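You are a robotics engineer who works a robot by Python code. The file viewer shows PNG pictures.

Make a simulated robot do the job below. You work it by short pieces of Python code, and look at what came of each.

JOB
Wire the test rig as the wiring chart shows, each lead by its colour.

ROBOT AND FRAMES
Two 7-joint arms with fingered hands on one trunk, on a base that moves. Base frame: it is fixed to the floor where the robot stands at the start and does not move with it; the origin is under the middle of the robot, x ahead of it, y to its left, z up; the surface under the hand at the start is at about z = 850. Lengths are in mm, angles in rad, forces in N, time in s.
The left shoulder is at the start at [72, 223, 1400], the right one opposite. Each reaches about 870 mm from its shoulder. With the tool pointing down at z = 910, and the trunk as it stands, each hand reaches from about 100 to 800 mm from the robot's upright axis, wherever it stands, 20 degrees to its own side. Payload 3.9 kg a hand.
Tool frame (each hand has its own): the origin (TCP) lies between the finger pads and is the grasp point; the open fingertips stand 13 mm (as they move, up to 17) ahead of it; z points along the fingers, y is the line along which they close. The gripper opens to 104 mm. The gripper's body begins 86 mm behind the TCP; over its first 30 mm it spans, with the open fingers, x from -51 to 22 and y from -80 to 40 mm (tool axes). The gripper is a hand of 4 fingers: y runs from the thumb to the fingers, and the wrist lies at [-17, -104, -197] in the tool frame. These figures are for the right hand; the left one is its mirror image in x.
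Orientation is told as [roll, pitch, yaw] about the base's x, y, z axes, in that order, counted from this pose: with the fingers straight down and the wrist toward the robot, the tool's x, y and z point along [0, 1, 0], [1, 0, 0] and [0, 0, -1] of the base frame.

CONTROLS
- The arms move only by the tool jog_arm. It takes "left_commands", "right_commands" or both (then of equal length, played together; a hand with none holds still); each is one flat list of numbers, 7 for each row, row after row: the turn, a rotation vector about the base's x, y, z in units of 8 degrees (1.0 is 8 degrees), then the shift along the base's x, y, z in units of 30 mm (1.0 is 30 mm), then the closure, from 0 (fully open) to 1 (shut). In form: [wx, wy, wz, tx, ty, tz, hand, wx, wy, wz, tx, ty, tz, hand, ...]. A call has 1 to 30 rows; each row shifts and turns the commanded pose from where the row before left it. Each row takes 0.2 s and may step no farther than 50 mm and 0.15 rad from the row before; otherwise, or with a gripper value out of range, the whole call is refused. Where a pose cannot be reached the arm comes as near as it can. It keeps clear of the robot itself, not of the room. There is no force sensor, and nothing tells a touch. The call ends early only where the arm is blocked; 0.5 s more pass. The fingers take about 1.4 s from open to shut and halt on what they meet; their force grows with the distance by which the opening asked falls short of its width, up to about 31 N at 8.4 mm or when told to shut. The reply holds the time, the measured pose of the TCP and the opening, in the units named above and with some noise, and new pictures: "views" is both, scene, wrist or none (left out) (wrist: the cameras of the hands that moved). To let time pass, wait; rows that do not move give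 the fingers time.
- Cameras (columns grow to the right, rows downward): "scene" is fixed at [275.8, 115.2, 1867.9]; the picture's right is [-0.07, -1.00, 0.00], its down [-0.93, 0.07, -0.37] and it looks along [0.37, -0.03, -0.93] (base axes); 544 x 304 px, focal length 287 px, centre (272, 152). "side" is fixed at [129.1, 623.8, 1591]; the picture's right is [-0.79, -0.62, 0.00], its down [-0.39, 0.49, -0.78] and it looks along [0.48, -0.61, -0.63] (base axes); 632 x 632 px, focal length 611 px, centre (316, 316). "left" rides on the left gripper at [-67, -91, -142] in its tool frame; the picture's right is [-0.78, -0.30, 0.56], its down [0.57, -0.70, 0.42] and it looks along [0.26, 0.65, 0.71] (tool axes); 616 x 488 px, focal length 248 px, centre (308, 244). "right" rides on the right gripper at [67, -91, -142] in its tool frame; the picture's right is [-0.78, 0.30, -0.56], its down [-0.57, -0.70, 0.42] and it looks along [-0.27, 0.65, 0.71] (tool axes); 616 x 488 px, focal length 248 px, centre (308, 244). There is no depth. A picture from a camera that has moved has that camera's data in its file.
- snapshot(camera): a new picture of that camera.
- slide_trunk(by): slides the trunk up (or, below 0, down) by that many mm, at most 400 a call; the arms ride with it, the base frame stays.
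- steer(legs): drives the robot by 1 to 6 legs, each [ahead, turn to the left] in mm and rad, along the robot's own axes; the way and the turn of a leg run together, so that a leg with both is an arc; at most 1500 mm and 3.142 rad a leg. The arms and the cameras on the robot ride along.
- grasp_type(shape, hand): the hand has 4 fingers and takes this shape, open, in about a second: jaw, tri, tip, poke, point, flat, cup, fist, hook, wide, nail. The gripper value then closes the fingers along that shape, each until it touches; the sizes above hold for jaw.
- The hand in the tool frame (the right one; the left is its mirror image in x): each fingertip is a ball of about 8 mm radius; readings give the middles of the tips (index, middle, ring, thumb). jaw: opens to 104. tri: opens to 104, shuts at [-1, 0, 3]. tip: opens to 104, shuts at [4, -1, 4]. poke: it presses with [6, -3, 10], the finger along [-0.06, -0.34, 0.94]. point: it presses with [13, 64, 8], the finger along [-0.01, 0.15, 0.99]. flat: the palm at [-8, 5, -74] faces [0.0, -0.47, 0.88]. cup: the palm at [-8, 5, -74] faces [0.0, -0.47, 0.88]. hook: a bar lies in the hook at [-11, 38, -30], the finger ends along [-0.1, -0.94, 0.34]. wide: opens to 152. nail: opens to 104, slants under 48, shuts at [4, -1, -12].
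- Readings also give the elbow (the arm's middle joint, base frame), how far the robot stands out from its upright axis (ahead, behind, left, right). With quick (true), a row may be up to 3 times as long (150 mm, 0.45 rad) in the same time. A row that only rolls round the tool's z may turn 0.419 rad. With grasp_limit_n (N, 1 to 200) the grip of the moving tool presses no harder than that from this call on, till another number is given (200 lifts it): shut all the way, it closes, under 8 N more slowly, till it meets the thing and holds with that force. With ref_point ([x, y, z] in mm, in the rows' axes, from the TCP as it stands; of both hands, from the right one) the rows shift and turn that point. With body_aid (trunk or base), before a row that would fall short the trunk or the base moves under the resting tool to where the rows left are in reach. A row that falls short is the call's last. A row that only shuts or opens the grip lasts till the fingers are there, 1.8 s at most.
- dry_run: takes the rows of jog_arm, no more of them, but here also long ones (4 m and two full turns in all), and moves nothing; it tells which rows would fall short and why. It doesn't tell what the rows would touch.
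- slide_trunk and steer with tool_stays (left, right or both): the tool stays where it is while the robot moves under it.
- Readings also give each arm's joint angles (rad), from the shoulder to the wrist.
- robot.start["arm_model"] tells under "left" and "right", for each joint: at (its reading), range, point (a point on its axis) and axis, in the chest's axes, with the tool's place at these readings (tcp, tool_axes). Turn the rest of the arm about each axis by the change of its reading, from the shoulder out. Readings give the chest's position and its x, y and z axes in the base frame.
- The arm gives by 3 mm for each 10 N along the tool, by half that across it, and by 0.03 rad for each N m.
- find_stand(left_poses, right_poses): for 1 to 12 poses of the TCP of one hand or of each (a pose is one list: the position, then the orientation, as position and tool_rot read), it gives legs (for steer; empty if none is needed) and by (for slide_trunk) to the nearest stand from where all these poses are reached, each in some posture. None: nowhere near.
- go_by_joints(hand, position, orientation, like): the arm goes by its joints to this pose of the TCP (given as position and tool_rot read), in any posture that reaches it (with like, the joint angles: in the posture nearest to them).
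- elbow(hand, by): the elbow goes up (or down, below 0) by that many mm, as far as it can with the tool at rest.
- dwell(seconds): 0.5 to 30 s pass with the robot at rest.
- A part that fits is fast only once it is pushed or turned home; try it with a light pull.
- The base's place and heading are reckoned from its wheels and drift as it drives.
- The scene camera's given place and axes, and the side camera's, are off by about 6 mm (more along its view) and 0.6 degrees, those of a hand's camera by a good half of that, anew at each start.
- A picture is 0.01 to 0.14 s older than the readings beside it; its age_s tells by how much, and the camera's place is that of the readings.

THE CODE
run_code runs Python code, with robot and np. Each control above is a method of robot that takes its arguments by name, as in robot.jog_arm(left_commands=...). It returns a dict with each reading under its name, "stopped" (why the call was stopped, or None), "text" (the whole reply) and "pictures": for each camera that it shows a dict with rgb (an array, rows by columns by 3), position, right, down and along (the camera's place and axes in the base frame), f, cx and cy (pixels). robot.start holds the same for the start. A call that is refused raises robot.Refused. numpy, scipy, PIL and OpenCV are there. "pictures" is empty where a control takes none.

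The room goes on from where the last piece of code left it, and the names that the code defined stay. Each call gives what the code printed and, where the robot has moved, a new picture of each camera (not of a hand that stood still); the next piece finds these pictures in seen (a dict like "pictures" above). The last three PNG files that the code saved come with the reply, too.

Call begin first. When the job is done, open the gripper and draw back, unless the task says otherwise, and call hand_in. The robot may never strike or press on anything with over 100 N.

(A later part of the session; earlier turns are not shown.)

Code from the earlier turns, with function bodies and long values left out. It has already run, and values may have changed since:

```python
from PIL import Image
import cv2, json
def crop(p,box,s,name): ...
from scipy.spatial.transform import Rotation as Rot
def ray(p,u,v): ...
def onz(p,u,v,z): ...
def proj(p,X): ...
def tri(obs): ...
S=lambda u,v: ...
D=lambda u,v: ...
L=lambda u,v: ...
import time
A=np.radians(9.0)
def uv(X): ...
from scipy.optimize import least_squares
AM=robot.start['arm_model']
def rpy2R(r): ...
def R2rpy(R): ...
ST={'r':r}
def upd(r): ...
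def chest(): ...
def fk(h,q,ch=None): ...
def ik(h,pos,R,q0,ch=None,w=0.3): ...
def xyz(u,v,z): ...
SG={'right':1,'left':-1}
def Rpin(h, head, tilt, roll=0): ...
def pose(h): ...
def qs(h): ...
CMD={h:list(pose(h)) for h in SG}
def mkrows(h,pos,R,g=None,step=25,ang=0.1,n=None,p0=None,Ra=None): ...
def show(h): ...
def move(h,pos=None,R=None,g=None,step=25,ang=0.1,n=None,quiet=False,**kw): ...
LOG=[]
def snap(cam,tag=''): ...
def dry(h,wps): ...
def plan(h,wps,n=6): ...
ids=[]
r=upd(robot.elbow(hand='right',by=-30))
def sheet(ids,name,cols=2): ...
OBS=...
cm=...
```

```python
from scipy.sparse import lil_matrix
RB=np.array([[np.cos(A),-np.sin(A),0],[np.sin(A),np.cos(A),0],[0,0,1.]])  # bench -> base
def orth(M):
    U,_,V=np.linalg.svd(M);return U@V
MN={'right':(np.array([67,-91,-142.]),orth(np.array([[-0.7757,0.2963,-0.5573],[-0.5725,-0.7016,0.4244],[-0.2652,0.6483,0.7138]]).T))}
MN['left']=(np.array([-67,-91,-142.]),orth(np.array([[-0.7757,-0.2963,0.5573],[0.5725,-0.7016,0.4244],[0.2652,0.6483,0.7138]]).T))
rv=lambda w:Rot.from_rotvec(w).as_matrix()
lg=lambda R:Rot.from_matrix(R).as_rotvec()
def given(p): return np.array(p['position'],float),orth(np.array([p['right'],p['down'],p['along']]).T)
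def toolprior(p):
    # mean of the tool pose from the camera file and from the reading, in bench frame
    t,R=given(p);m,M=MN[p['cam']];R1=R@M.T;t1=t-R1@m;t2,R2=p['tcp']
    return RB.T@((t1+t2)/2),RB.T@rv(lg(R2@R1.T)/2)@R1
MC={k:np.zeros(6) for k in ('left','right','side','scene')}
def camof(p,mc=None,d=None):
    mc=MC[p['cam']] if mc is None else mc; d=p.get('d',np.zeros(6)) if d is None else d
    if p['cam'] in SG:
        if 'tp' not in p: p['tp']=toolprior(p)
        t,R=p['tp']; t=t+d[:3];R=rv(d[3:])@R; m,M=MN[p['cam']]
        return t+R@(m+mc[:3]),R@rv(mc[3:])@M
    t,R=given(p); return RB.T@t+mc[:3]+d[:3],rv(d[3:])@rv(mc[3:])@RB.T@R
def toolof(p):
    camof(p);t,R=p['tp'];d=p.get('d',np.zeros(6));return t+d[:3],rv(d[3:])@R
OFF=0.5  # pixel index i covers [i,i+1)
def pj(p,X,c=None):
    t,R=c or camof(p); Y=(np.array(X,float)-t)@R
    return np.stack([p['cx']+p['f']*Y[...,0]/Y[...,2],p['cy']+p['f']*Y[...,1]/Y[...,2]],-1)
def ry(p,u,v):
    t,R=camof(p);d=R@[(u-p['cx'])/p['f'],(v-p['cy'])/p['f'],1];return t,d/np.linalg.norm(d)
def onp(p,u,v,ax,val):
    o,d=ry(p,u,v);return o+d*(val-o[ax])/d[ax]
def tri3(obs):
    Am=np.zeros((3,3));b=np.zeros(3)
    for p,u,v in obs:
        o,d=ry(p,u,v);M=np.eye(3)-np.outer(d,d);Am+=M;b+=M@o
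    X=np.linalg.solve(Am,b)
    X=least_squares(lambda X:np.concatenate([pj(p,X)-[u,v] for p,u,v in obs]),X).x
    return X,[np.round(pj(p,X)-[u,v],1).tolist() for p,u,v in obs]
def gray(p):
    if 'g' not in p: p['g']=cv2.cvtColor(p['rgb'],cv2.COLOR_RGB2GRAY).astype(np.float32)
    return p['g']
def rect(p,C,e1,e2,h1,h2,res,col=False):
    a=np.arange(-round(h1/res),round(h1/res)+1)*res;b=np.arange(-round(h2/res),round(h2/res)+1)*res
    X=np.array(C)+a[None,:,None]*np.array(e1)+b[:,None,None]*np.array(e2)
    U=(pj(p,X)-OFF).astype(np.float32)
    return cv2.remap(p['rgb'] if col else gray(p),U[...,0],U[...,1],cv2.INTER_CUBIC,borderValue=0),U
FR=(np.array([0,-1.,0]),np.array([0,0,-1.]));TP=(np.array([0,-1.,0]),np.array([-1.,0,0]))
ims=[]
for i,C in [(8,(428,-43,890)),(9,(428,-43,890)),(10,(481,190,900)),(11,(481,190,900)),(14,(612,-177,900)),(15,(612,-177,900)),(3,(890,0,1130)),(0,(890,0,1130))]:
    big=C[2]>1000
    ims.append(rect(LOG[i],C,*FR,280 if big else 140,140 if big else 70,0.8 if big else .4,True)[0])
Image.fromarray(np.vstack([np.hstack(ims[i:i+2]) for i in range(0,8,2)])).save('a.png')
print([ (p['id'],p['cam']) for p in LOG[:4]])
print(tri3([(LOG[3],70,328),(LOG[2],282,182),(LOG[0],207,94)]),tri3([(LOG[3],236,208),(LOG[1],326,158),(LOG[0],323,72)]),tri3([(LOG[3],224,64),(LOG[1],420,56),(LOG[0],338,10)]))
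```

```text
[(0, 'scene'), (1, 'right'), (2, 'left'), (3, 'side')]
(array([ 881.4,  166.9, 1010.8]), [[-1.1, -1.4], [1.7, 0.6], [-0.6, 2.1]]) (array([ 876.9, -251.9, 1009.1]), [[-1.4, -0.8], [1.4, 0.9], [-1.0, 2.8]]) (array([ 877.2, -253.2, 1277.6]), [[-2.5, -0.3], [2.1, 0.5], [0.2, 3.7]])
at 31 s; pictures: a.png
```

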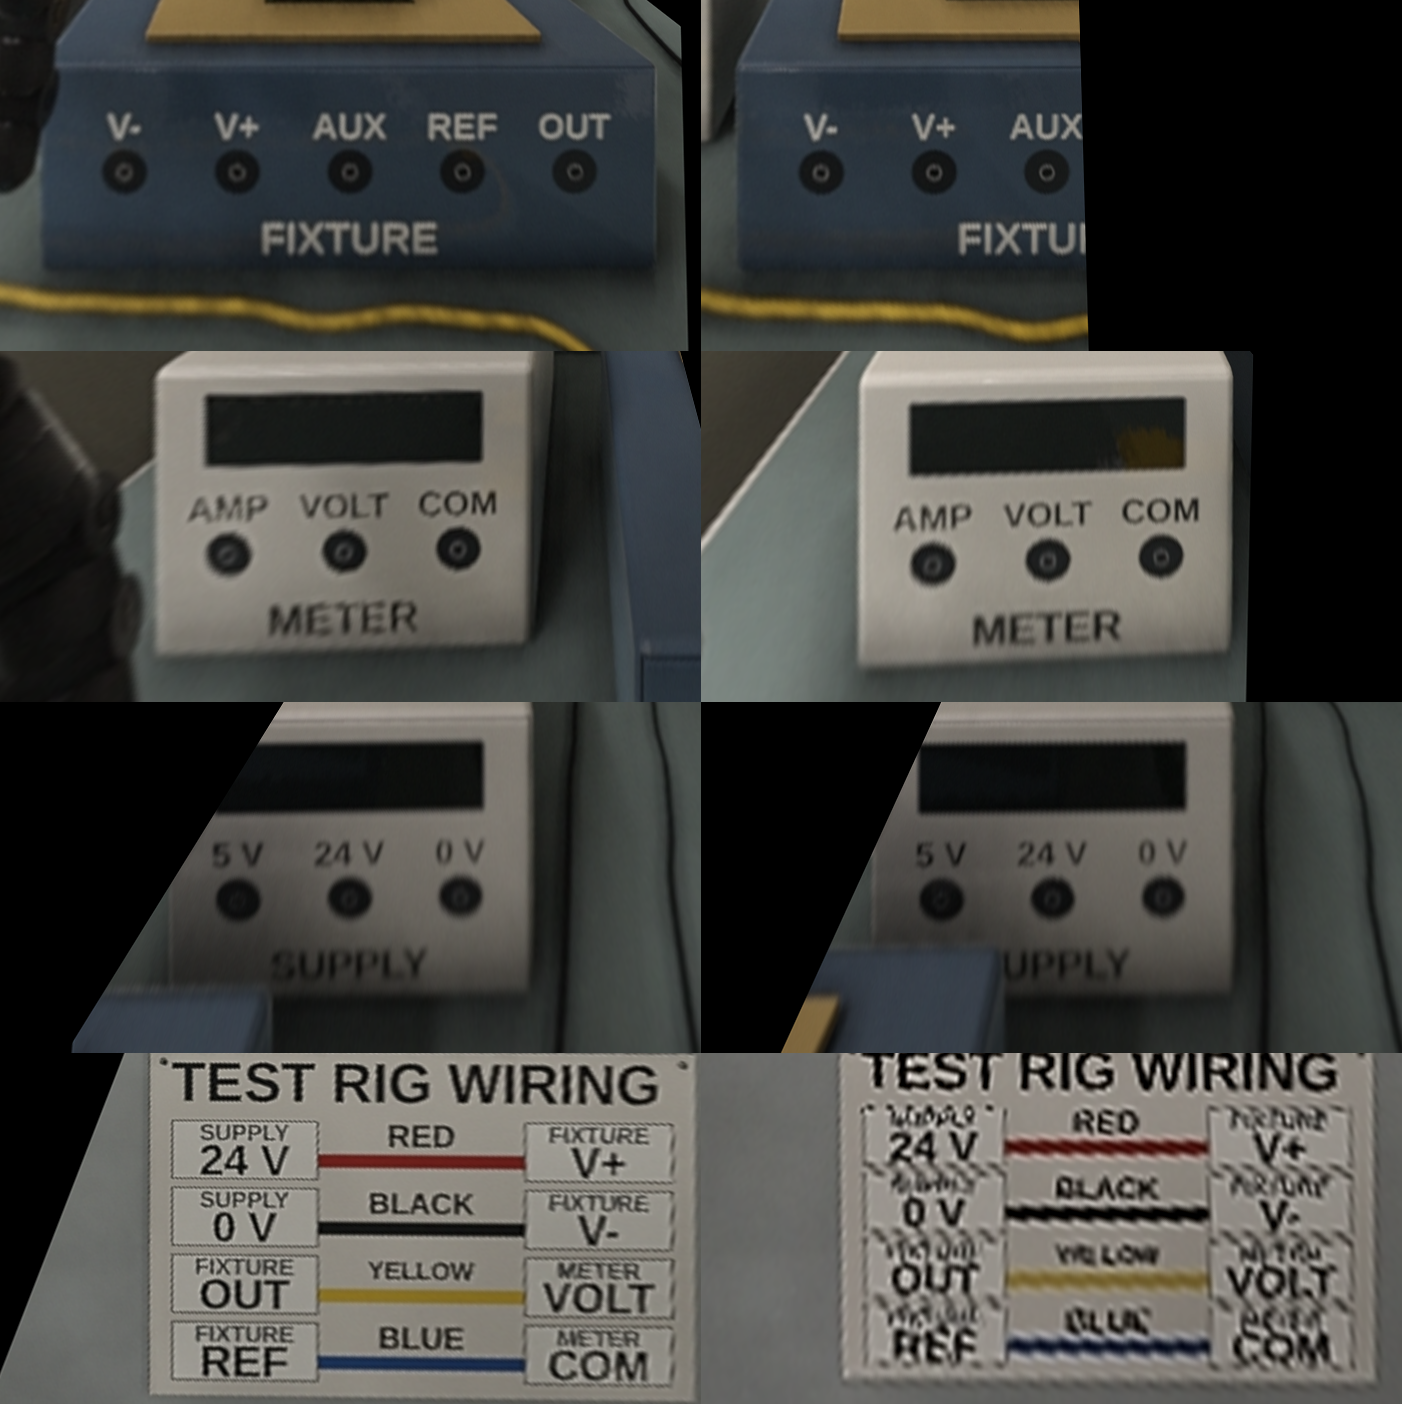

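```python
FT={}
def addf(name,C,axes,h1,h2,ref,res=0.4):
    FT[name]=dict(X=np.array(C,float),ax=axes,h=(h1,h2),res=res,T=rect(LOG[ref],C,*axes,h1,h2,res)[0],ref=ref,px=pj(LOG[ref],C))
def fr(C,px,py,res=.4): return (C[0],C[1]-(px-350)*res,C[2]-(py-175)*res)
C=(428,-43,890)
for n,px in zip(['V-','V+','AUX','REF','OUT'],[124,237,349.5,462,574.5]):
    addf('f_'+n,fr(C,px,172),FR,12,12,8); addf('f_l'+n,fr(C,px,127),FR,17,9,8)
addf('f_FIX',fr(C,295,239),FR,17,9,8);addf('f_URE',fr(C,405,239),FR,17,9,8)
C=(481,190,900)
for n,(px,py) in zip(['AMP','VOLT','COM'],[(231,213),(346,209),(460,204)]):
    addf('m_'+n,fr(C,px,py),FR,12,12,11); addf('m_l'+n,fr(C,px,py-46),FR,19,9,11)
addf('m_MET',fr(C,346,277),FR,32,9,11)
for i,(px,py) in enumerate([(209,53),(484,47),(484,117),(209,123)]): addf('m_d%d'%i,fr(C,px,py),FR,9,8,11)
C=(612,-177,900)
for n,(px,py) in zip(['5V','24V','0V'],[(240,198),(351,197),(462,195)]):
    addf('s_'+n,fr(C,px,py),FR,12,12,15); addf('s_l'+n,fr(C,px,py-46),FR,16,9,15)
addf('s_PLY',fr(C,390,263),FR,18,9,15)
for i,(px,py) in enumerate([(485,40),(485,107)]): addf('s_d%d'%i,fr(C,px,py),FR,9,8,15)
ims=[rect(LOG[12],(560,190,965),*TP,100,100,.4,True)[0],rect(LOG[13],(690,-177,962),*TP,100,100,.4,True)[0],rect(LOG[4],(690,-177,962),*TP,100,100,.4,True)[0],rect(LOG[4],(500,-43,930),*TP,100,100,.4,True)[0],rect(LOG[2],(500,-43,930),*TP,100,100,.4,True)[0],rect(LOG[7],(500,-43,930),*TP,100,100,.4,True)[0]]
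Image.fromarray(np.vstack([np.hstack(ims[i:i+3]) for i in range(0,6,3)])).save('a.png')
Image.fromarray(np.vstack([rect(LOG[i],(879,-43,1140),*FR,240,150,.8,True)[0] for i in (1,2,3)])).save('b.png')
```

```text
at 31 s; pictures: a.png, b.png
```

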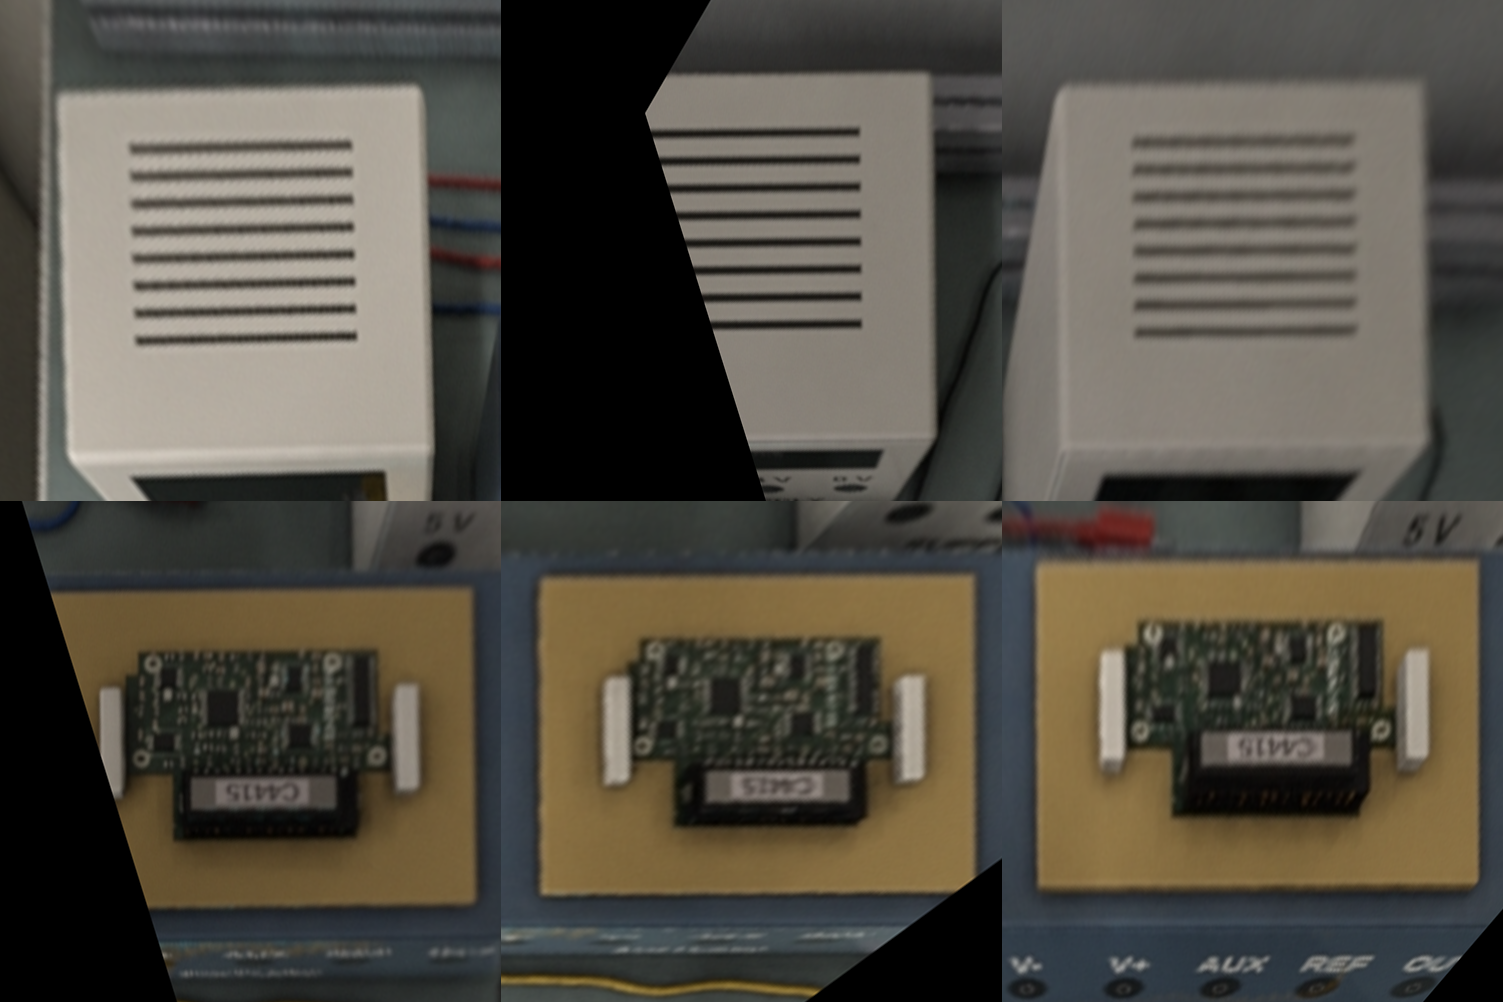

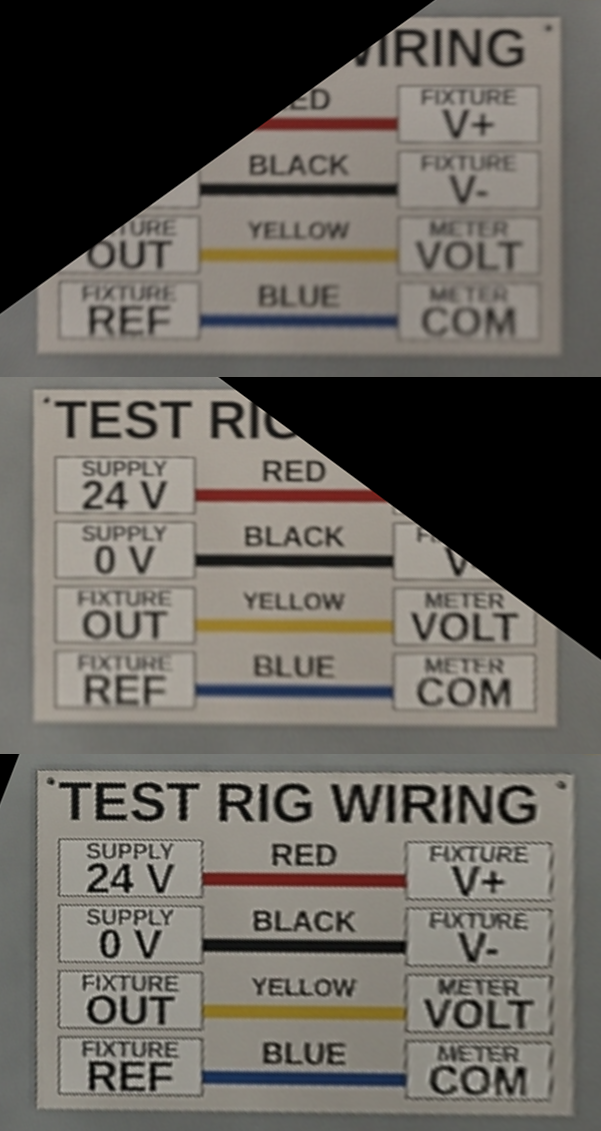

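```python
tp=lambda C,px,py:(C[0]-(py-250)*.4,C[1]-(px-250)*.4,C[2])
for i,(px,py) in enumerate([(135,155),(347,152),(352,328),(140,333)]): addf('m_t%d'%i,tp((560,190,965),px,py),TP,15,15,12)
for i,(px,py) in enumerate([(353,138),(356,318)]): addf('s_t%d'%(i+1),tp((690,-177,962),px,py),TP,15,15,13)
for i,(px,py) in zip((0,3),[(138,148),(140,326)]): addf('s_t%d'%i,tp((690,-177,962),px,py),TP,15,15,4)
for i,(px,py) in enumerate([(474,88),(476,403)]): addf('f_b%d'%(i+1),tp((500,-43,933),px,py),TP,8,8,4)
for i,(px,py) in zip((0,3),[(40,75),(41,393)]): addf('f_b%d'%i,tp((500,-43,933),px,py),TP,8,8,2)
for i,(px,py) in enumerate([(170,190),(320,190)]): addf('f_p%d'%i,tp((500,-43,936),px,py),TP,14,12,4)
for n,(px,py) in dict(a=(130,108),b=(130,175),c=(130,242),d=(130,308),e=(303,105),f=(303,170),g=(303,235),h=(303,302),i=(480,112),j=(480,180),k=(480,248),l=(480,315)).items():
    addf('c_'+n,(879,-43-(px-300)*.8,1140-(py-188)*.8),FR,42,22,3,res=0.8)
def match(p,n,sr=8,thr=0.75):
    F=FT[n];X=F['X'];t,R=camof(p);d=X-t;dist=np.linalg.norm(d);nn=np.cross(*F['ax']);cs=d@nn/dist
    if (d@R)[2]<40 or cs<0.27: return None
    h1,h2=F['h'];res=F['res']
    cor=pj(p,[X+a*h1*F['ax'][0]+b*h2*F['ax'][1] for a in(-1,1) for b in(-1,1)])
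    H,W=p['rgb'].shape[:2]
    if cor.min()<1 or cor[:,0].max()>W-1 or cor[:,1].max()>H-1: return None
    s1=np.linalg.norm(cor[2]-cor[0]);s2=np.linalg.norm(cor[1]-cor[0])
    if min(s1,s2)<6: return None
    T=F['T'];k=int(round(sr/res))
    I=rect(p,X,*F['ax'],(T.shape[1]//2+k)*res,(T.shape[0]//2+k)*res,res)[0]
    sx=max(.3,.6*T.shape[1]/s1-1);sy=max(.3,.6*T.shape[0]/s2-1)
    T=cv2.GaussianBlur(T,(0,0),sigmaX=sx,sigmaY=sy,borderType=cv2.BORDER_REPLICATE)
    c=cv2.matchTemplate(I,T,cv2.TM_CCOEFF_NORMED);_,mx,_,(x,y)=cv2.minMaxLoc(c)
    if mx<thr or x in(0,c.shape[1]-1) or y in(0,c.shape[0]-1): return None
    sub=lambda a,b,cc:0.5*(a-cc)/(a-2*b+cc)
    dx=x+sub(*c[y,x-1:x+2])-k;dy=y+sub(*c[y-1:y+2,x])-k
    return pj(p,X+dx*res*F['ax'][0]+dy*res*F['ax'][1]),mx
def matchall(p,sr,thr=0.8):
    o={}
    for n in FT:
        m=match(p,n,sr*(1.5 if n[0]=='c' else 1),thr)
        if m: o[n]=m[0]
    p['obs']=o;return o
def BA(views):
    names=[n for n in FT if sum(n in p['obs'] for p in views)>=2];ni={n:i for i,n in enumerate(names)}
    cams=list(MC);sc=np.array([1,1,1,.002,.002,.002])
    x0=np.r_[np.concatenate([MC[c]/sc for c in cams]),np.concatenate([p.get('d',np.zeros(6))/sc for p in views]),np.concatenate([FT[n]['X'] for n in names])]
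    nv=len(views);o2=24+6*nv
    OB=[([ni[n] for n in p['obs'] if n in ni],np.array([p['obs'][n] for n in p['obs'] if n in ni]).reshape(-1,2)) for p in views]
    def f(x):
        X=x[o2:].reshape(-1,3);r=[]
        for j,p in enumerate(views):
            k=cams.index(p['cam']);c=camof(p,x[6*k:6*k+6]*sc,x[24+6*j:30+6*j]*sc)
            e=((pj(p,X[OB[j][0]],c)-OB[j][1])/.25).ravel(); r.append(e/(1+(e/2)**2)**.25)
            r.append(x[24+6*j:30+6*j]/(np.array([.6,.6,.6,.8,.8,.8]) if p['cam'] in SG else .01))
        r.append(x[:12]/np.tile([3,3,3,2.5,2.5,2.5],2));r.append(x[12:24]/np.tile([7,7,7,5,5,5],2))
        return np.concatenate(r)
    s=least_squares(f,x0,max_nfev=25);x=s.x
    for k,c in enumerate(cams): MC[c]=x[6*k:6*k+6]*sc
    for j,p in enumerate(views): p['d']=x[24+6*j:30+6*j]*sc
    for n in names: FT[n]['X']=x[o2+3*ni[n]:o2+3*ni[n]+3];FT[n]['ok']=True
    for p in views:
        e=np.array([np.linalg.norm(pj(p,FT[n]['X'])-o) for n,o in p['obs'].items()]+[0])
        print(p['id'],p['cam'],len(e)-1,'med %.2f max %.2f'%(np.median(e),e.max()),p['d'][:3],p['d'][3:]*1000)
    for c in cams: print(c,MC[c][:3],np.degrees(MC[c][3:]).round(2).tolist())
VW=[LOG[i] for i in list(range(15))+[16,19,20]]
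for p in VW: matchall(p,8)
t0=time.time();BA(VW);print(time.time()-t0)
for p in VW: matchall(p,3)
BA(VW)
for n in FT: print(n,FT[n]['X'],sum(n in p['obs'] for p in VW))
```

```text
0 scene 2 med 0.05 max 0.06 [-0.  0. -0.] [0. 0. 0.]
1 right 21 med 0.06 max 0.32 [ 0.4 -0.  -0. ] [-0.8  0.  -0.3]
2 left 19 med 0.07 max 0.19 [-0.5 -0.6  0.2] [-0.  -0.1 -0.1]
3 side 18 med 0.02 max 0.04 [0. 0. 0.] [ 0. -0.  0.]
4 right 16 med 0.09 max 0.30 [ 0.3 -0.2  0.7] [-0.3 -1.2 -0. ]
5 right 9 med 0.05 max 0.11 [ 0.4 -0.1 -0. ] [-0.  -0.1 -0.4]
6 left 9 med 0.12 max 0.35 [0.1 0.5 0.5] [ 0.6 -0.5 -0.1]
7 left 23 med 0.06 max 3.07 [ 0.4 -0.1 -0.1] [-0.  -0.4  1. ]
8 left 17 med 0.03 max 5.55 [0.1 0.4 0. ] [-0.6  0.5  1.1]
9 left 10 med 0.03 max 0.06 [-0.6 -0.5 -0.3] [ 0.1  0.4 -0.4]
10 left 15 med 0.05 max 0.16 [ 0.4 -0.2 -0.1] [-0.5  0.2 -0.6]
11 left 14 med 0.04 max 0.24 [-0.   0.1 -0.2] [ 0.3 -0.1  0.3]
12 left 17 med 0.04 max 0.19 [-0.1  0.3 -0.1] [ 0.2 -0.  -0.8]
13 right 3 med 0.06 max 0.13 [-0.2  0.3 -0.3] [-0.   0.3  0.1]
14 right 10 med 0.05 max 0.12 [-0.1 -0.5 -0.1] [-0.4  0.1 -0. ]
16 right 12 med 0.07 max 0.17 [-0.6  0.5 -0.1] [0.5 0.2 0.2]
19 side 22 med 0.02 max 0.11 [-0. -0. -0.] [-0.  0. -0.]
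20 scene 4 med 0.06 max 0.12 [ 0. -0. -0.] [-0. -0. -0.]
left [-2.6 -2.5 -1.4] [0.2, 0.01, -0.19]
right [ 1.9 -2.3 -2.2] [-0.12, 0.12, 0.11]
side [ 3.6 -0.8  0.4] [-0.06, -0.03, 0.16]
scene [-0.7  1.6 -3.2] [0.12, 0.22, 0.03]
6.844899892807007
0 scene 17 med 0.04 max 0.15 [ 0. -0. -0.] [-0. -0. -0.]
1 right 21 med 0.05 max 0.17 [ 0.5 -0.1 -0.1] [-1.   0.3 -0.4]
2 left 30 med 0.06 max 0.25 [-0.5 -0.4  0.1] [-0.3 -0.1 -0.3]
3 side 30 med 0.05 max 0.58 [ 0. -0.  0.] [-0. -0. -0.]
4 right 16 med 0.10 max 0.26 [ 0.3 -0.1  0.7] [-0.2 -1.1 -0.2]
5 right 9 med 0.06 max 0.11 [ 0.4 -0.1  0. ] [ 0.  -0.2 -0.5]
6 left 18 med 0.07 max 0.48 [0.1 0.6 0.5] [ 1.1 -0.2  0.1]
7 left 28 med 0.09 max 0.36 [ 0.5 -0.1 -0. ] [-0.  -0.   0.8]
8 left 17 med 0.04 max 0.19 [ 0.1  0.3 -0.1] [-1.1  0.3  1.2]
9 left 11 med 0.06 max 0.27 [-0.6 -0.5 -0.4] [ 0.2 -0.  -0.5]
10 left 15 med 0.06 max 0.16 [ 0.2 -0.2 -0. ] [-0.4 -0.1 -0.6]
11 left 14 med 0.10 max 0.21 [ 0.   0.2 -0.2] [-0.1 -0.2 -0. ]
12 left 19 med 0.04 max 0.26 [-0.1  0.3 -0. ] [ 0.5  0.3 -0.5]
13 right 3 med 0.07 max 0.14 [-0.1  0.3 -0.3] [0.  0.3 0.1]
14 right 10 med 0.05 max 0.11 [-0.2 -0.5 -0.1] [-0.3  0.1  0.2]
16 right 11 med 0.06 max 0.17 [-0.7  0.5 -0. ] [ 0.4 -0.2  0.5]
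19 side 39 med 0.06 max 0.54 [-0.  0. -0.] [0. 0. 0.]
20 scene 19 med 0.04 max 0.14 [-0.  0. -0.] [0. 0. 0.]
left [-2.7 -2.6 -1.8] [0.21, 0.0, -0.22]
right [ 2.1 -2.5 -2.8] [-0.12, 0.12, 0.09]
side [ 3.5 -1.3  1.4] [-0.04, 0.02, 0.2]
scene [-1.7 -4.2 -7. ] [0.49, 0.11, 0.11]
f_V- [424.1  45.1 891.9] 4
f_lV- [424.2  45.2 909.9] 4
f_V+ [424.4   0.1 892. ] 3
f_lV+ [424.6   0.1 909.8] 3
f_AUX [425.1 -44.9 891.6] 3
f_lAUX [425.  -44.8 909.8] 2
f_REF [425.3 -89.9 891.8] 2
f_lREF [425.5 -89.9 909.6] 2
f_OUT [ 428.  -132.8  891.2] 0
f_lOUT [ 428.  -132.8  909.2] 0
f_FIX [424.8 -23.1 864.8] 3
f_URE [425.1 -67.2 865. ] 2
m_AMP [477.6 232.7 892.4] 6
m_lAMP [477.6 232.8 910.5] 4
m_VOLT [478.9 187.9 892.3] 6
m_lVOLT [478.8 188.  910.6] 4
m_COM [480.  142.7 892.8] 8
m_lCOM [480.1 142.8 911. ] 5
m_MET [478.8 187.7 865.6] 3
m_d0 [477.3 241.3 955.2] 6
m_d1 [480.3 133.4 954.9] 8
m_d2 [480.3 133.4 927.2] 7
m_d3 [477.4 241.2 928.1] 6
s_5V [ 613.  -129.5  892.2] 8
s_l5V [ 613.  -129.5  910.6] 7
s_24V [ 613.5 -174.3  891.6] 8
s_l24V [ 613.3 -174.3  910.4] 6
s_0V [ 613.5 -219.4  892.3] 8
s_l0V [ 613.5 -219.4  911. ] 8
s_PLY [ 613.1 -190.2  865.8] 5
s_d0 [ 613.9 -228.8  954.7] 7
s_d1 [ 613.9 -228.9  927.5] 7
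m_t0 [598.9 233.5 965.4] 7
m_t1 [600.8 148.1 965.4] 10
m_t2 [530.  146.1 965.4] 9
m_t3 [527.6 231.6 965.4] 7
s_t1 [ 735.1 -216.   965.4] 10
s_t2 [ 662.8 -217.   965.4] 10
s_t0 [ 734.5 -131.8  965.3] 8
s_t3 [ 662.4 -132.2  965.4] 9
f_b1 [ 564.1 -130.5  939.4] 5
f_b2 [ 438.7 -130.6  939.9] 6
f_b0 [562.8  40.6 939.6] 7
f_b3 [437.6  39.1 939.3] 9
f_p0 [523.8  -9.3 942.4] 7
f_p1 [523.7 -68.9 942.4] 3
c_a [ 880.6   96.5 1207.4] 5
c_b [ 880.6   96.4 1154.1] 6
c_c [ 880.7   96.3 1100.8] 7
c_d [ 880.7   96.2 1048.2] 9
c_e [-3809.8  4535.8  3954. ] 0
c_f [ 879.2  -39.4 1159.6] 6
c_g [ 879.2  -39.4 1107.9] 6
c_h [ 879.3  -39.6 1054.8] 7
c_i [ 877.8 -177.5 1206.8] 5
c_j [ 877.8 -177.6 1153. ] 5
c_k [ 877.7 -177.6 1099.2] 5
c_l [ 877.8 -177.7 1046.1] 4
at 31 s; pictures: none, as the robot has not moved
```

```python
del FT['c_e']
for p in LOG: p.get('obs',{}).pop('c_e',None)
for n in('f_OUT','f_lOUT'): FT[n]['X']=onp(LOG[8],*FT[n]['px'],0,425.8); print(FT[n]['X'])
def zoom(p,c,half=40,s=10,marks=(),lines=(),gain=1.0,grid=10):
    x0,y0=int(round(c[0]))-half,int(round(c[1]))-half
    im=np.pad(p['rgb'],((300,300),(300,300),(0,0)))[y0+300:y0+300+2*half,x0+300:x0+300+2*half].astype(np.float32)
    im=255*(im/255)**(1/gain)
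    im=np.clip(cv2.resize(im,None,fx=s,fy=s,interpolation=cv2.INTER_CUBIC),0,255).astype(np.uint8)
    Z=lambda q:(int(round((q[0]-x0)*s)),int(round((q[1]-y0)*s)))
    for g in range(-(-x0//grid)*grid,x0+2*half,grid):
        cv2.line(im,((g-x0)*s,0),((g-x0)*s,8),(0,255,255),1);cv2.putText(im,str(g),((g-x0)*s-10,20),0,.35,(0,255,255),1)
    for g in range(-(-y0//grid)*grid,y0+2*half,grid):
        cv2.line(im,(0,(g-y0)*s),(8,(g-y0)*s),(0,255,255),1);cv2.putText(im,str(g),(10,(g-y0)*s+4),0,.35,(0,255,255),1)
    for a,b in lines: cv2.line(im,Z(pj(p,a)),Z(pj(p,b)),(0,255,0),1,cv2.LINE_AA)
    for m in marks: cv2.drawMarker(im,Z(pj(p,m)),(255,0,255),cv2.MARKER_CROSS,9,1)
    cv2.putText(im,'#%d %s'%(p['id'],p['cam']),(40,2*half*s-8),0,.5,(255,255,255),1)
    return im
def tile(ims,name,cols=3):
    ims=list(ims)
    while len(ims)%cols: ims.append(np.zeros_like(ims[0]))
    Image.fromarray(np.vstack([np.hstack(ims[i:i+cols]) for i in range(0,len(ims),cols)])).save(name)
def boxl(C,R,lo,hi):
    L=[]
    for ax in range(3):
        o=[i for i in range(3) if i!=ax]
        for a in(lo,hi):
            for b in(lo,hi):
                p=np.zeros(3);p[o[0]]=a[o[0]];p[o[1]]=b[o[1]];q=p.copy();p[ax]=lo[ax];q[ax]=hi[ax];L.append((C+R@p,C+R@q))
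    return L
Rz=lambda d:rv([0,0,np.radians(d)])
FX=boxl(np.array([425,-44.9,850]),Rz(.55),(0,-122.5,0),(150,122.5,85))
tile([zoom(LOG[i],pj(LOG[i],(576,-166,925)),40,6,lines=FX,gain=1.6) for i in (14,16,4,7,5,1)],'a.png')
tile([zoom(LOG[i],pj(LOG[i],X),40,6,gain=1.2) for i,X in [(10,(365,135,857)),(6,(365,135,857)),(12,(365,135,857)),(9,(365,135,857)),(8,(365,135,857)),(7,(365,135,857))]],'b.png')
```

```text
[ 425.8 -135.   891.6]
[ 425.8 -134.9  909.7]
at 31 s; pictures: a.png, b.png
```

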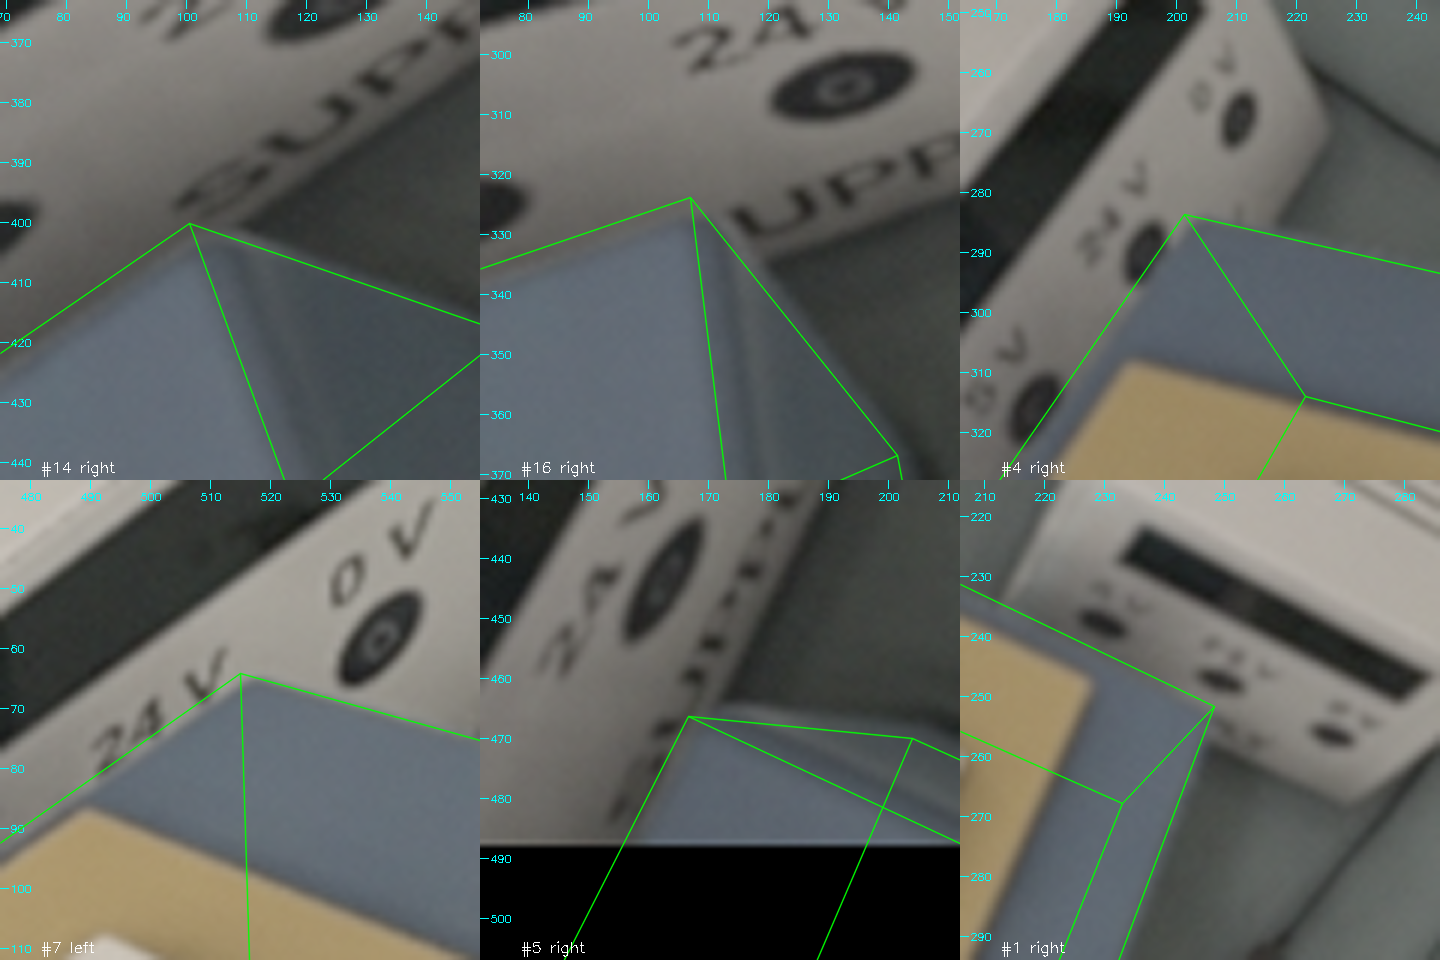

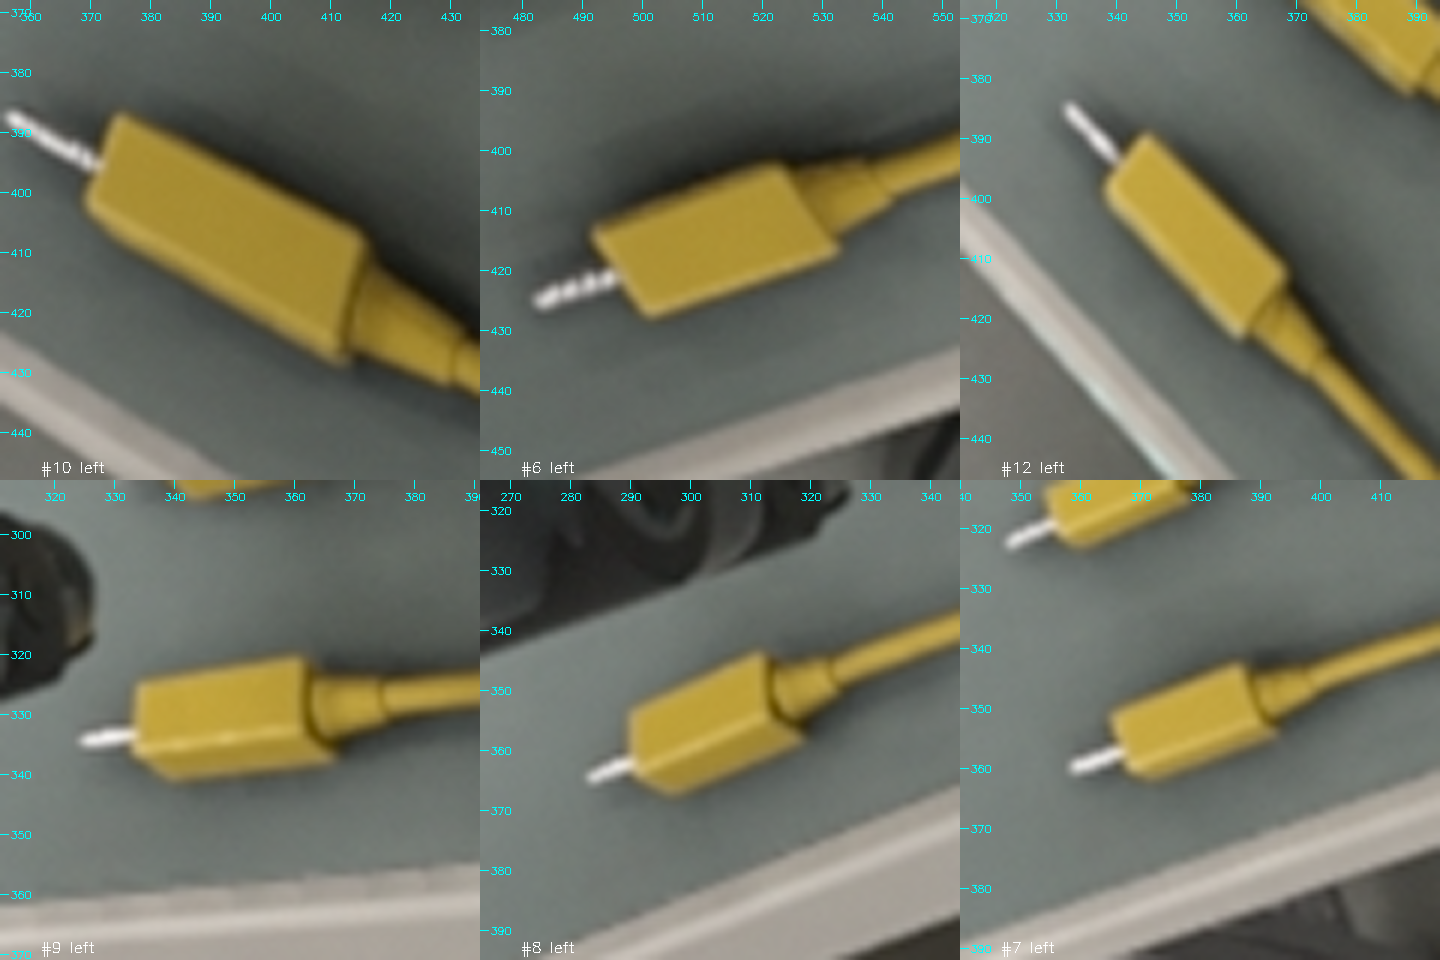

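```python
G=lambda *o:tri3([(LOG[i],u,v) for i,u,v in o])
print('ff',G((10,375,386.8),(6,491.7,413.7),(9,334,324.8)))
print('rf',G((10,416.2,407.7),(6,523,402),(9,361.7,320.5)))
print('rn',G((10,412.5,426.3),(6,533,416.2),(9,361.8,333.2)))
print('fn',G((10,369.3,401.3),(6,501.3,428.3),(9,333.2,336.3)))
print('tip',G((10,356.3,387.2),(6,482.2,425.5),(9,324.5,334.5)))
print('rel',G((10,431.3,428.8),(6,539.7,405.2),(9,375.2,327.2)))
print(onp(LOG[9],339.3,341.3,2,850),onp(LOG[9],366.8,337.3,2,850))
for p in VW: matchall(p,3)
FX=boxl(np.array([425,-44.9,850]),Rz(.55),(0,-125,0),(150,125,85))
tile([zoom(LOG[i],pj(LOG[i],(576,-166,905)),40,6,lines=FX,gain=2) for i in (14,16,5)]+[zoom(LOG[i],pj(LOG[i],X),40,6,lines=FX,gain=2) for i,X in ((8,(426,-166,900)),(9,(426,78,900)),(12,(500,78,900)))],'a.png')
```

```text
ff (array([371.4, 150.7, 861.9]), [[-0.1, 0.0], [0.0, -0.0], [0.1, -0.1]])
rf (array([370.7, 121.5, 861.8]), [[0.2, 0.2], [-0.4, 0.4], [0.1, -0.3]])
rn (array([359.5, 121.5, 861.2]), [[-0.5, 0.1], [0.2, -0.1], [0.4, -0.4]])
fn (array([360.2, 150.8, 862.7]), [[-0.1, 1.0], [-0.4, -0.8], [-0.6, -0.2]])
tip (array([366. , 164.8, 857. ]), [[0.0, 0.2], [-0.1, -0.2], [-0.2, 0.0]])
rel (array([364.1, 111.1, 857.6]), [[0.2, -0.4], [0.1, 0.4], [0.0, 0.2]])
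[360.5 151.8 850. ] [360.3 123.2 850. ]
at 31 s; pictures: a.png
```

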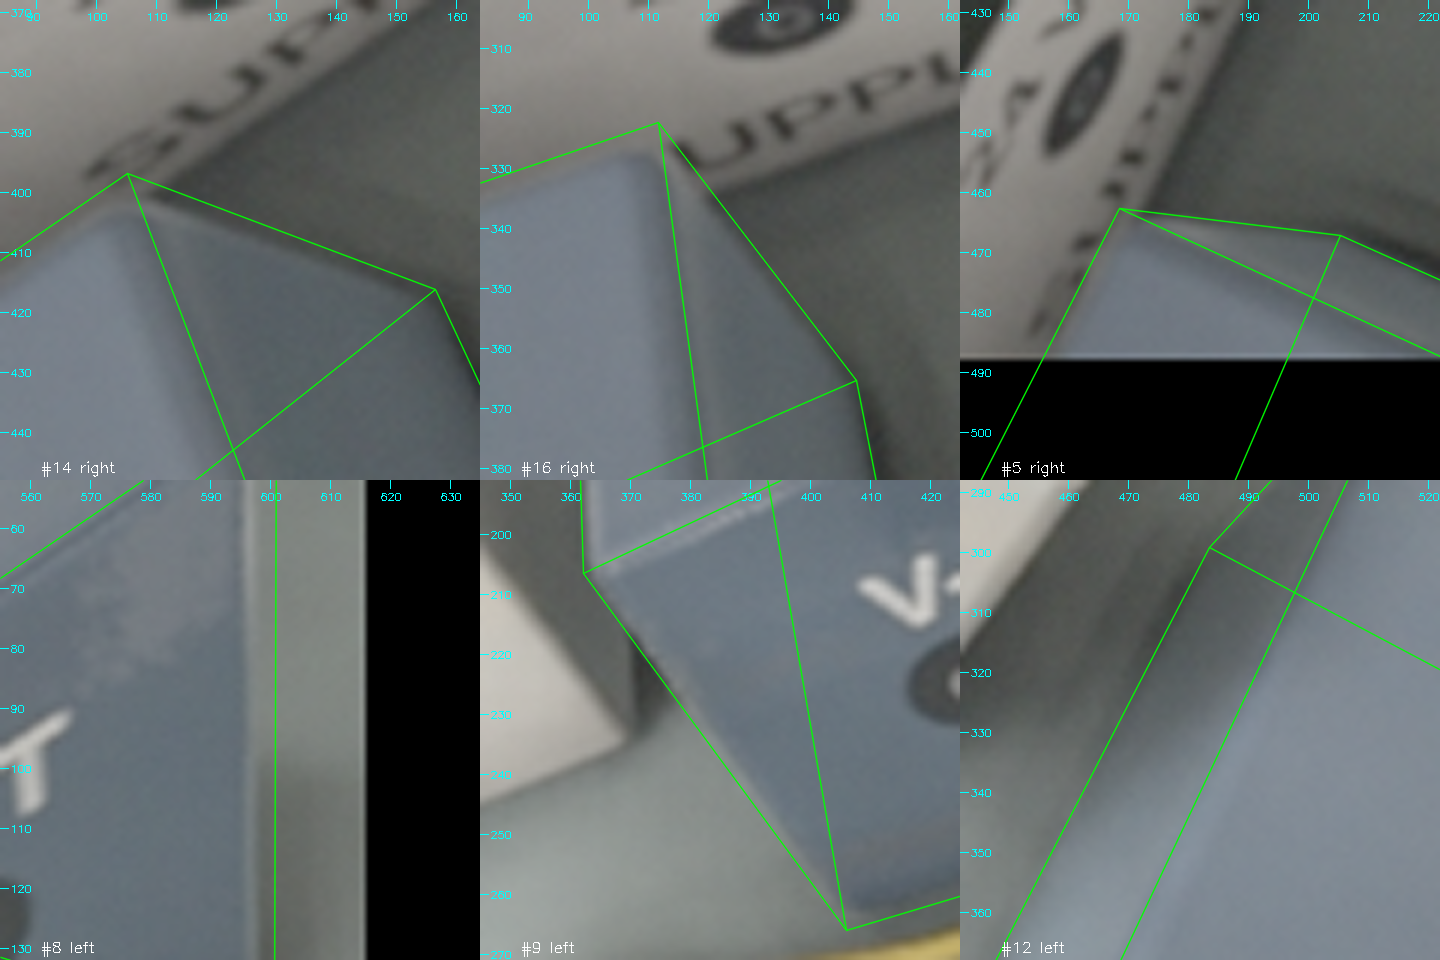

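```python
HS=np.array([(8,13,4,9),(0,-15,3,9),(10,30,-18,11),(12,48,-45,13),(12,40,-75,14),(10,25,-100,16),(-11,20,-42,13),(-11,45,-55,14),(-35,20,-48,13),(-35,45,-62,14),(-11,-4,-46,10),(-31,-7,-54,10),(-30,25,-100,20),(0,-30,-20,12),(0,-42,-48,18),(0,-42,-80,22),(-12,-10,-115,38),(-15,-42,-135,40),(-17,-70,-155,45),(-17,-104,-197,58),(67,-91,-142,24),(40,-85,-150,18)],float)
BOX={'fix':(np.array([425,-44.9,850]),Rz(.55),(0,-125,0),(150,125,85)),'pcb':(np.array([425,-44.9,850]),Rz(.55),(12,-86,0),(140,86,106)),
 'met':(np.array([478.8,187.8,850]),Rz(1.55),(0,-75,0),(150,75,115)),'sup':(np.array([613.4,-174.4,850]),Rz(.4),(0,-75,0),(150,75,115)),
 'table':(np.zeros(3),np.eye(3),(340,-440,820),(900,365,850)),'wall':(np.zeros(3),np.eye(3),(-900,-700,0),(1500,-440,2500)),
 'back':(np.zeros(3),np.eye(3),(875,-700,0),(1500,365,2500)),'cab':(np.zeros(3),np.eye(3),(470,475,0),(1500,1500,2500))}
def spheres(h,pos,R,q=None,ch=None):
    S=HS.copy();S[:,0]*=SG[h];C=(pos+S[:,:3]@R.T)@RB;r=S[:,3]
    if q is not None:
        pts=fk(h,q,ch)[2]@RB;e=[pts[3],pts[4],(pts[4]*2+pts[5])/3,(pts[4]+pts[5]*2)/3,(pts[2]+pts[3])/2]
        C=np.vstack([C,e]);r=np.r_[r,85,60,52,55,65]
    return C,r
def boxd(C,b):
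    Y=(C-b[0])@b[1];d=np.maximum(np.array(b[2])-Y,Y-np.array(b[3]))
    return np.linalg.norm(np.maximum(d,0),axis=1)+np.minimum(d.max(1),0)
def clear(h,pos,R,q=None,other=True,ch=None,oth=None):
    C,r=spheres(h,pos,R,q,ch);out={n:(boxd(C,b)-r) for n,b in BOX.items()}
    if other:
        o='left' if h=='right' else 'right';C2,r2=oth or spheres(o,*CMD[o],qs(o))
        out['arm']=(np.linalg.norm(C[:,None]-C2[None],axis=2)-r[:,None]-r2[None]).min(1)
    return out
def worst(c,k=3): return sorted([(round(float(v.min()),1),n,int(v.argmin())) for n,v in c.items()])[:k]
def plan(h,wps,n=8,d=True):
    q=qs(h);p0,Ra=CMD[h];W={}
    for pos,R in wps:
        w=lg(R@Ra.T)
        for i in range(1,n+1):
            pp=p0+(pos-p0)*i/n;RR=rv(w*i/n)@Ra;q,e=ik(h,pp,RR,q)
            for k,v in clear(h,pp,RR,q).items(): W[k]=np.minimum(W.get(k,1e9),v)
        pts=fk(h,q)[2]; print(h,'q',q.round(2).tolist(),'e',round(e,1),'elb',uv(pts[3]),'min clear',worst(W));W={}
        p0,Ra=pos,R
    if d: dry(h,wps)
def dry(h,wps):
    rows=[];p0,Ra=CMD[h]
    for pos,R in wps:
        rows+=mkrows(h,pos,R,step=100,ang=0.4,p0=p0,Ra=Ra); p0,Ra=np.array(pos),R
    r=robot.dry_run(**{h+'_commands':[float(x) for row in rows for x in row]}); print(r['text'].split('\n')[0])
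_move=move
def move(h,pos=None,R=None,g=None,step=25,ang=0.1,n=None,quiet=False,lim=-345,**kw):
    # right arm: go in short pieces and keep the elbow off the wall
    pos=CMD[h][0] if pos is None else np.array(pos,float); R=CMD[h][1] if R is None else R
    p0,Ra=CMD[h];w=lg(R@Ra.T)
    k=1 if (h=='left' or n) else max(1,int(np.ceil(max(np.linalg.norm(pos-p0)/75,np.linalg.norm(w)/.3))))
    for i in range(1,k+1):
        pp=p0+(pos-p0)*i/k;RR=rv(w*i/k)@Ra
        if h=='right':
            for t in range(3):
                q,e=ik(h,pp,RR,qs(h));ev=uv(fk(h,q)[2][3])[1]
                if ev>lim+15 : break
                upd(robot.elbow(hand='right',by=-12));print('elbow lowered',uv(ST['r']['right_elbow']))
            else:
                if ev<lim: raise RuntimeError('elbow too near wall %.0f'%ev)
        r=_move(h,pp,RR,g,step,ang,n,quiet or i<k,**kw)
    return r
def observer(h,T,cams,px=None,tries=6,margin=25):
    # tool pose that puts the camera near cams and sees T in the free part of the picture
    m,M=MN[h];px=px or ((170,230) if h=='right' else (446,230));best=[];q0=qs(h);rg=np.array(AM[h]['range'])
    o='left' if h=='right' else 'right';oth=spheres(o,*CMD[o],qs(o))
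    def f(q):
        p,R,pts=fk(h,q);c=RB.T@(p+R@m);Y=(np.array(T)-c)@(RB.T@R@M);u=np.array([308,244])+247.6*Y[:2]/max(Y[2],20)
        cl=np.concatenate([np.minimum(v-margin,0) for v in clear(h,p,R,q,oth=oth).values()])
        return np.r_[(c-cams)*.5,(u-px)/np.array([15,25]),cl,(q-q0)*4,np.maximum(np.abs(q-rg.mean(1))-(np.ptp(rg,axis=1)/2-.25),0)*60]
    s=least_squares(f,np.clip(q0,rg[:,0]+.06,rg[:,1]-.06),bounds=(rg[:,0]+.05,rg[:,1]-.05),max_nfev=60)
    p,R,_=fk(h,s.x);c=RB.T@(p+R@m);Y=(np.array(T)-c)@(RB.T@R@M)
    print('obs',h,'cam',c,'px',np.array([308,244])+247.6*Y[:2]/Y[2],'tcp',uv(p),'q',s.x.round(2).tolist(),worst(clear(h,p,R,s.x)))
    return p,R
pr=xyz(480,-190,1030);Rr=Rpin('right',0,0)
plan('right',[(pr,Rr)])
move('right',pr,Rr)
pl,Rl=observer('left',(470,-190,1070),np.array([470,20,1080]))
plan('left',[(pl,Rl)])
```

```text
right q [0.26, -0.24, -0.43, 1.49, -0.76, -1.99, 1.72] e 0.0 elb [ 140.3 -161.9 1136.2] min clear [(57.9, 'wall', 22), (69.5, 'fix', 1), (72.1, 'sup', 0)]
every row is in reach
right uvz [ 496.7 -223.3 1003.5] err [0. 0. 0.] rot err [0. 0. 0.] w 13.5 elb [ 192.7 -393.4 1212.8] q [0.606, 0.648, -1.133, 1.854, 0.264, -1.861, 2.36] stop stopped in row 1 (right hand): the arm was blocked; the commanded pose is now the measured one
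Traceback (most recent call last):
  File "code21", line 69, in <module>
    move('right',pr,Rr)
    ~~~~^^^^^^^^^^^^^^^
  File "code21", line 53, in move
    r=_move(h,pp,RR,g,step,ang,n,quiet or i<k,**kw)
  File "code5", line 51, in move
    CMD[h]=list(pose(h)); show(h); raise RuntimeError('stopped: '+r['text'][:600])
                                   ^^^^^^^^^^^^^^^^^^^^^^^^^^^^^^^^^^^^^^^^^^^^^^^
RuntimeError: stopped: time: 35.2
left_position: [345.1, 254.6, 1000.6]
left_tool_rot: [-0.523, 0.003, 1.207]
left_grip_width: 13.0
left_shape: tri
left_fingertips: [[-8.7, 13.6, 4.3], [11.0, 14.7, 3.8], [29.9, -6.3, -53.1], [0.6, -14.9, 3.2]]
left_joint angles: [-0.775, 0.356, -0.508, 2.292, -0.794, -1.091, 2.019]
left_elbow: [-127.9, 288.6, 1188.7]
right_position: [525.5, -142.9, 1003.5]
right_tool_rot: [0.149, 0.007, -1.163]
right_grip_width: 13.5
right_shape: tip
right_fingertips: [[7.9, 13.2, 3.9], [-11.2, -3.9, -46.3], [-30.6, -6.7, -54.5], [-0.1, -15.1, 3.0]]
right_joint angles: [0.606, 0.648, -1.133, 1.854,
at 35 s; pictures: scene, right, side
```

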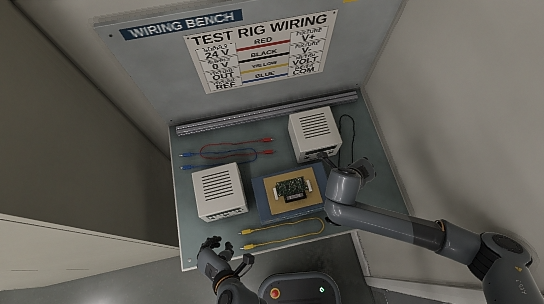

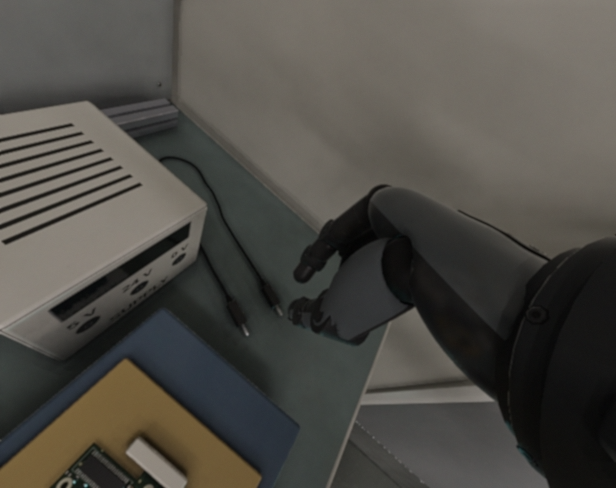

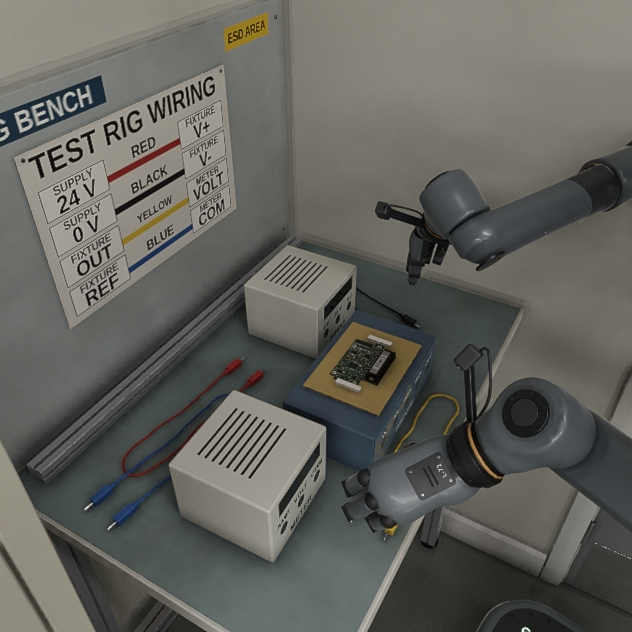

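```python
print(ST['r']['text'][600:])
r=upd(robot.elbow(hand='right',by=-45)); show('right'); print(r['stands out'],r['chest position'])
```

```text
0.264, -1.861, 2.36]
right_elbow: [251.9, -358.4, 1212.8]
right joints allow a turn about the tool's z of: [0.524, -6.283]
trunk travel left (down, up): [-852.0, 88.0]
robot x, y, heading: [0.4, -3.0, 0.003]
stands out: [557.0, 235.0, 355.0, 425.0]
chest position: [0.6, -0.6, 1399.6]
chest axes: [[1.0, 0.0, -0.0002], [0.0, 1.0, -0.0003], [0.0002, 0.0003, 1.0]]
stopped in row 1 (right hand): the arm was blocked; the commanded pose is now the measured one
right uvz [ 496.2 -223.1 1003.5] err [-0.5  0.2  0. ] rot err [0.1 0.2 0.1] w 13.5 elb [ 163.9 -357.7 1166.1] q [0.435, 0.492, -0.939, 1.799, 0.028, -1.883, 2.152] stop None
[556.0, 235.0, 355.0, 400.0] [0.1, -0.2, 1400.5]
at 36 s; pictures: scene, side
```

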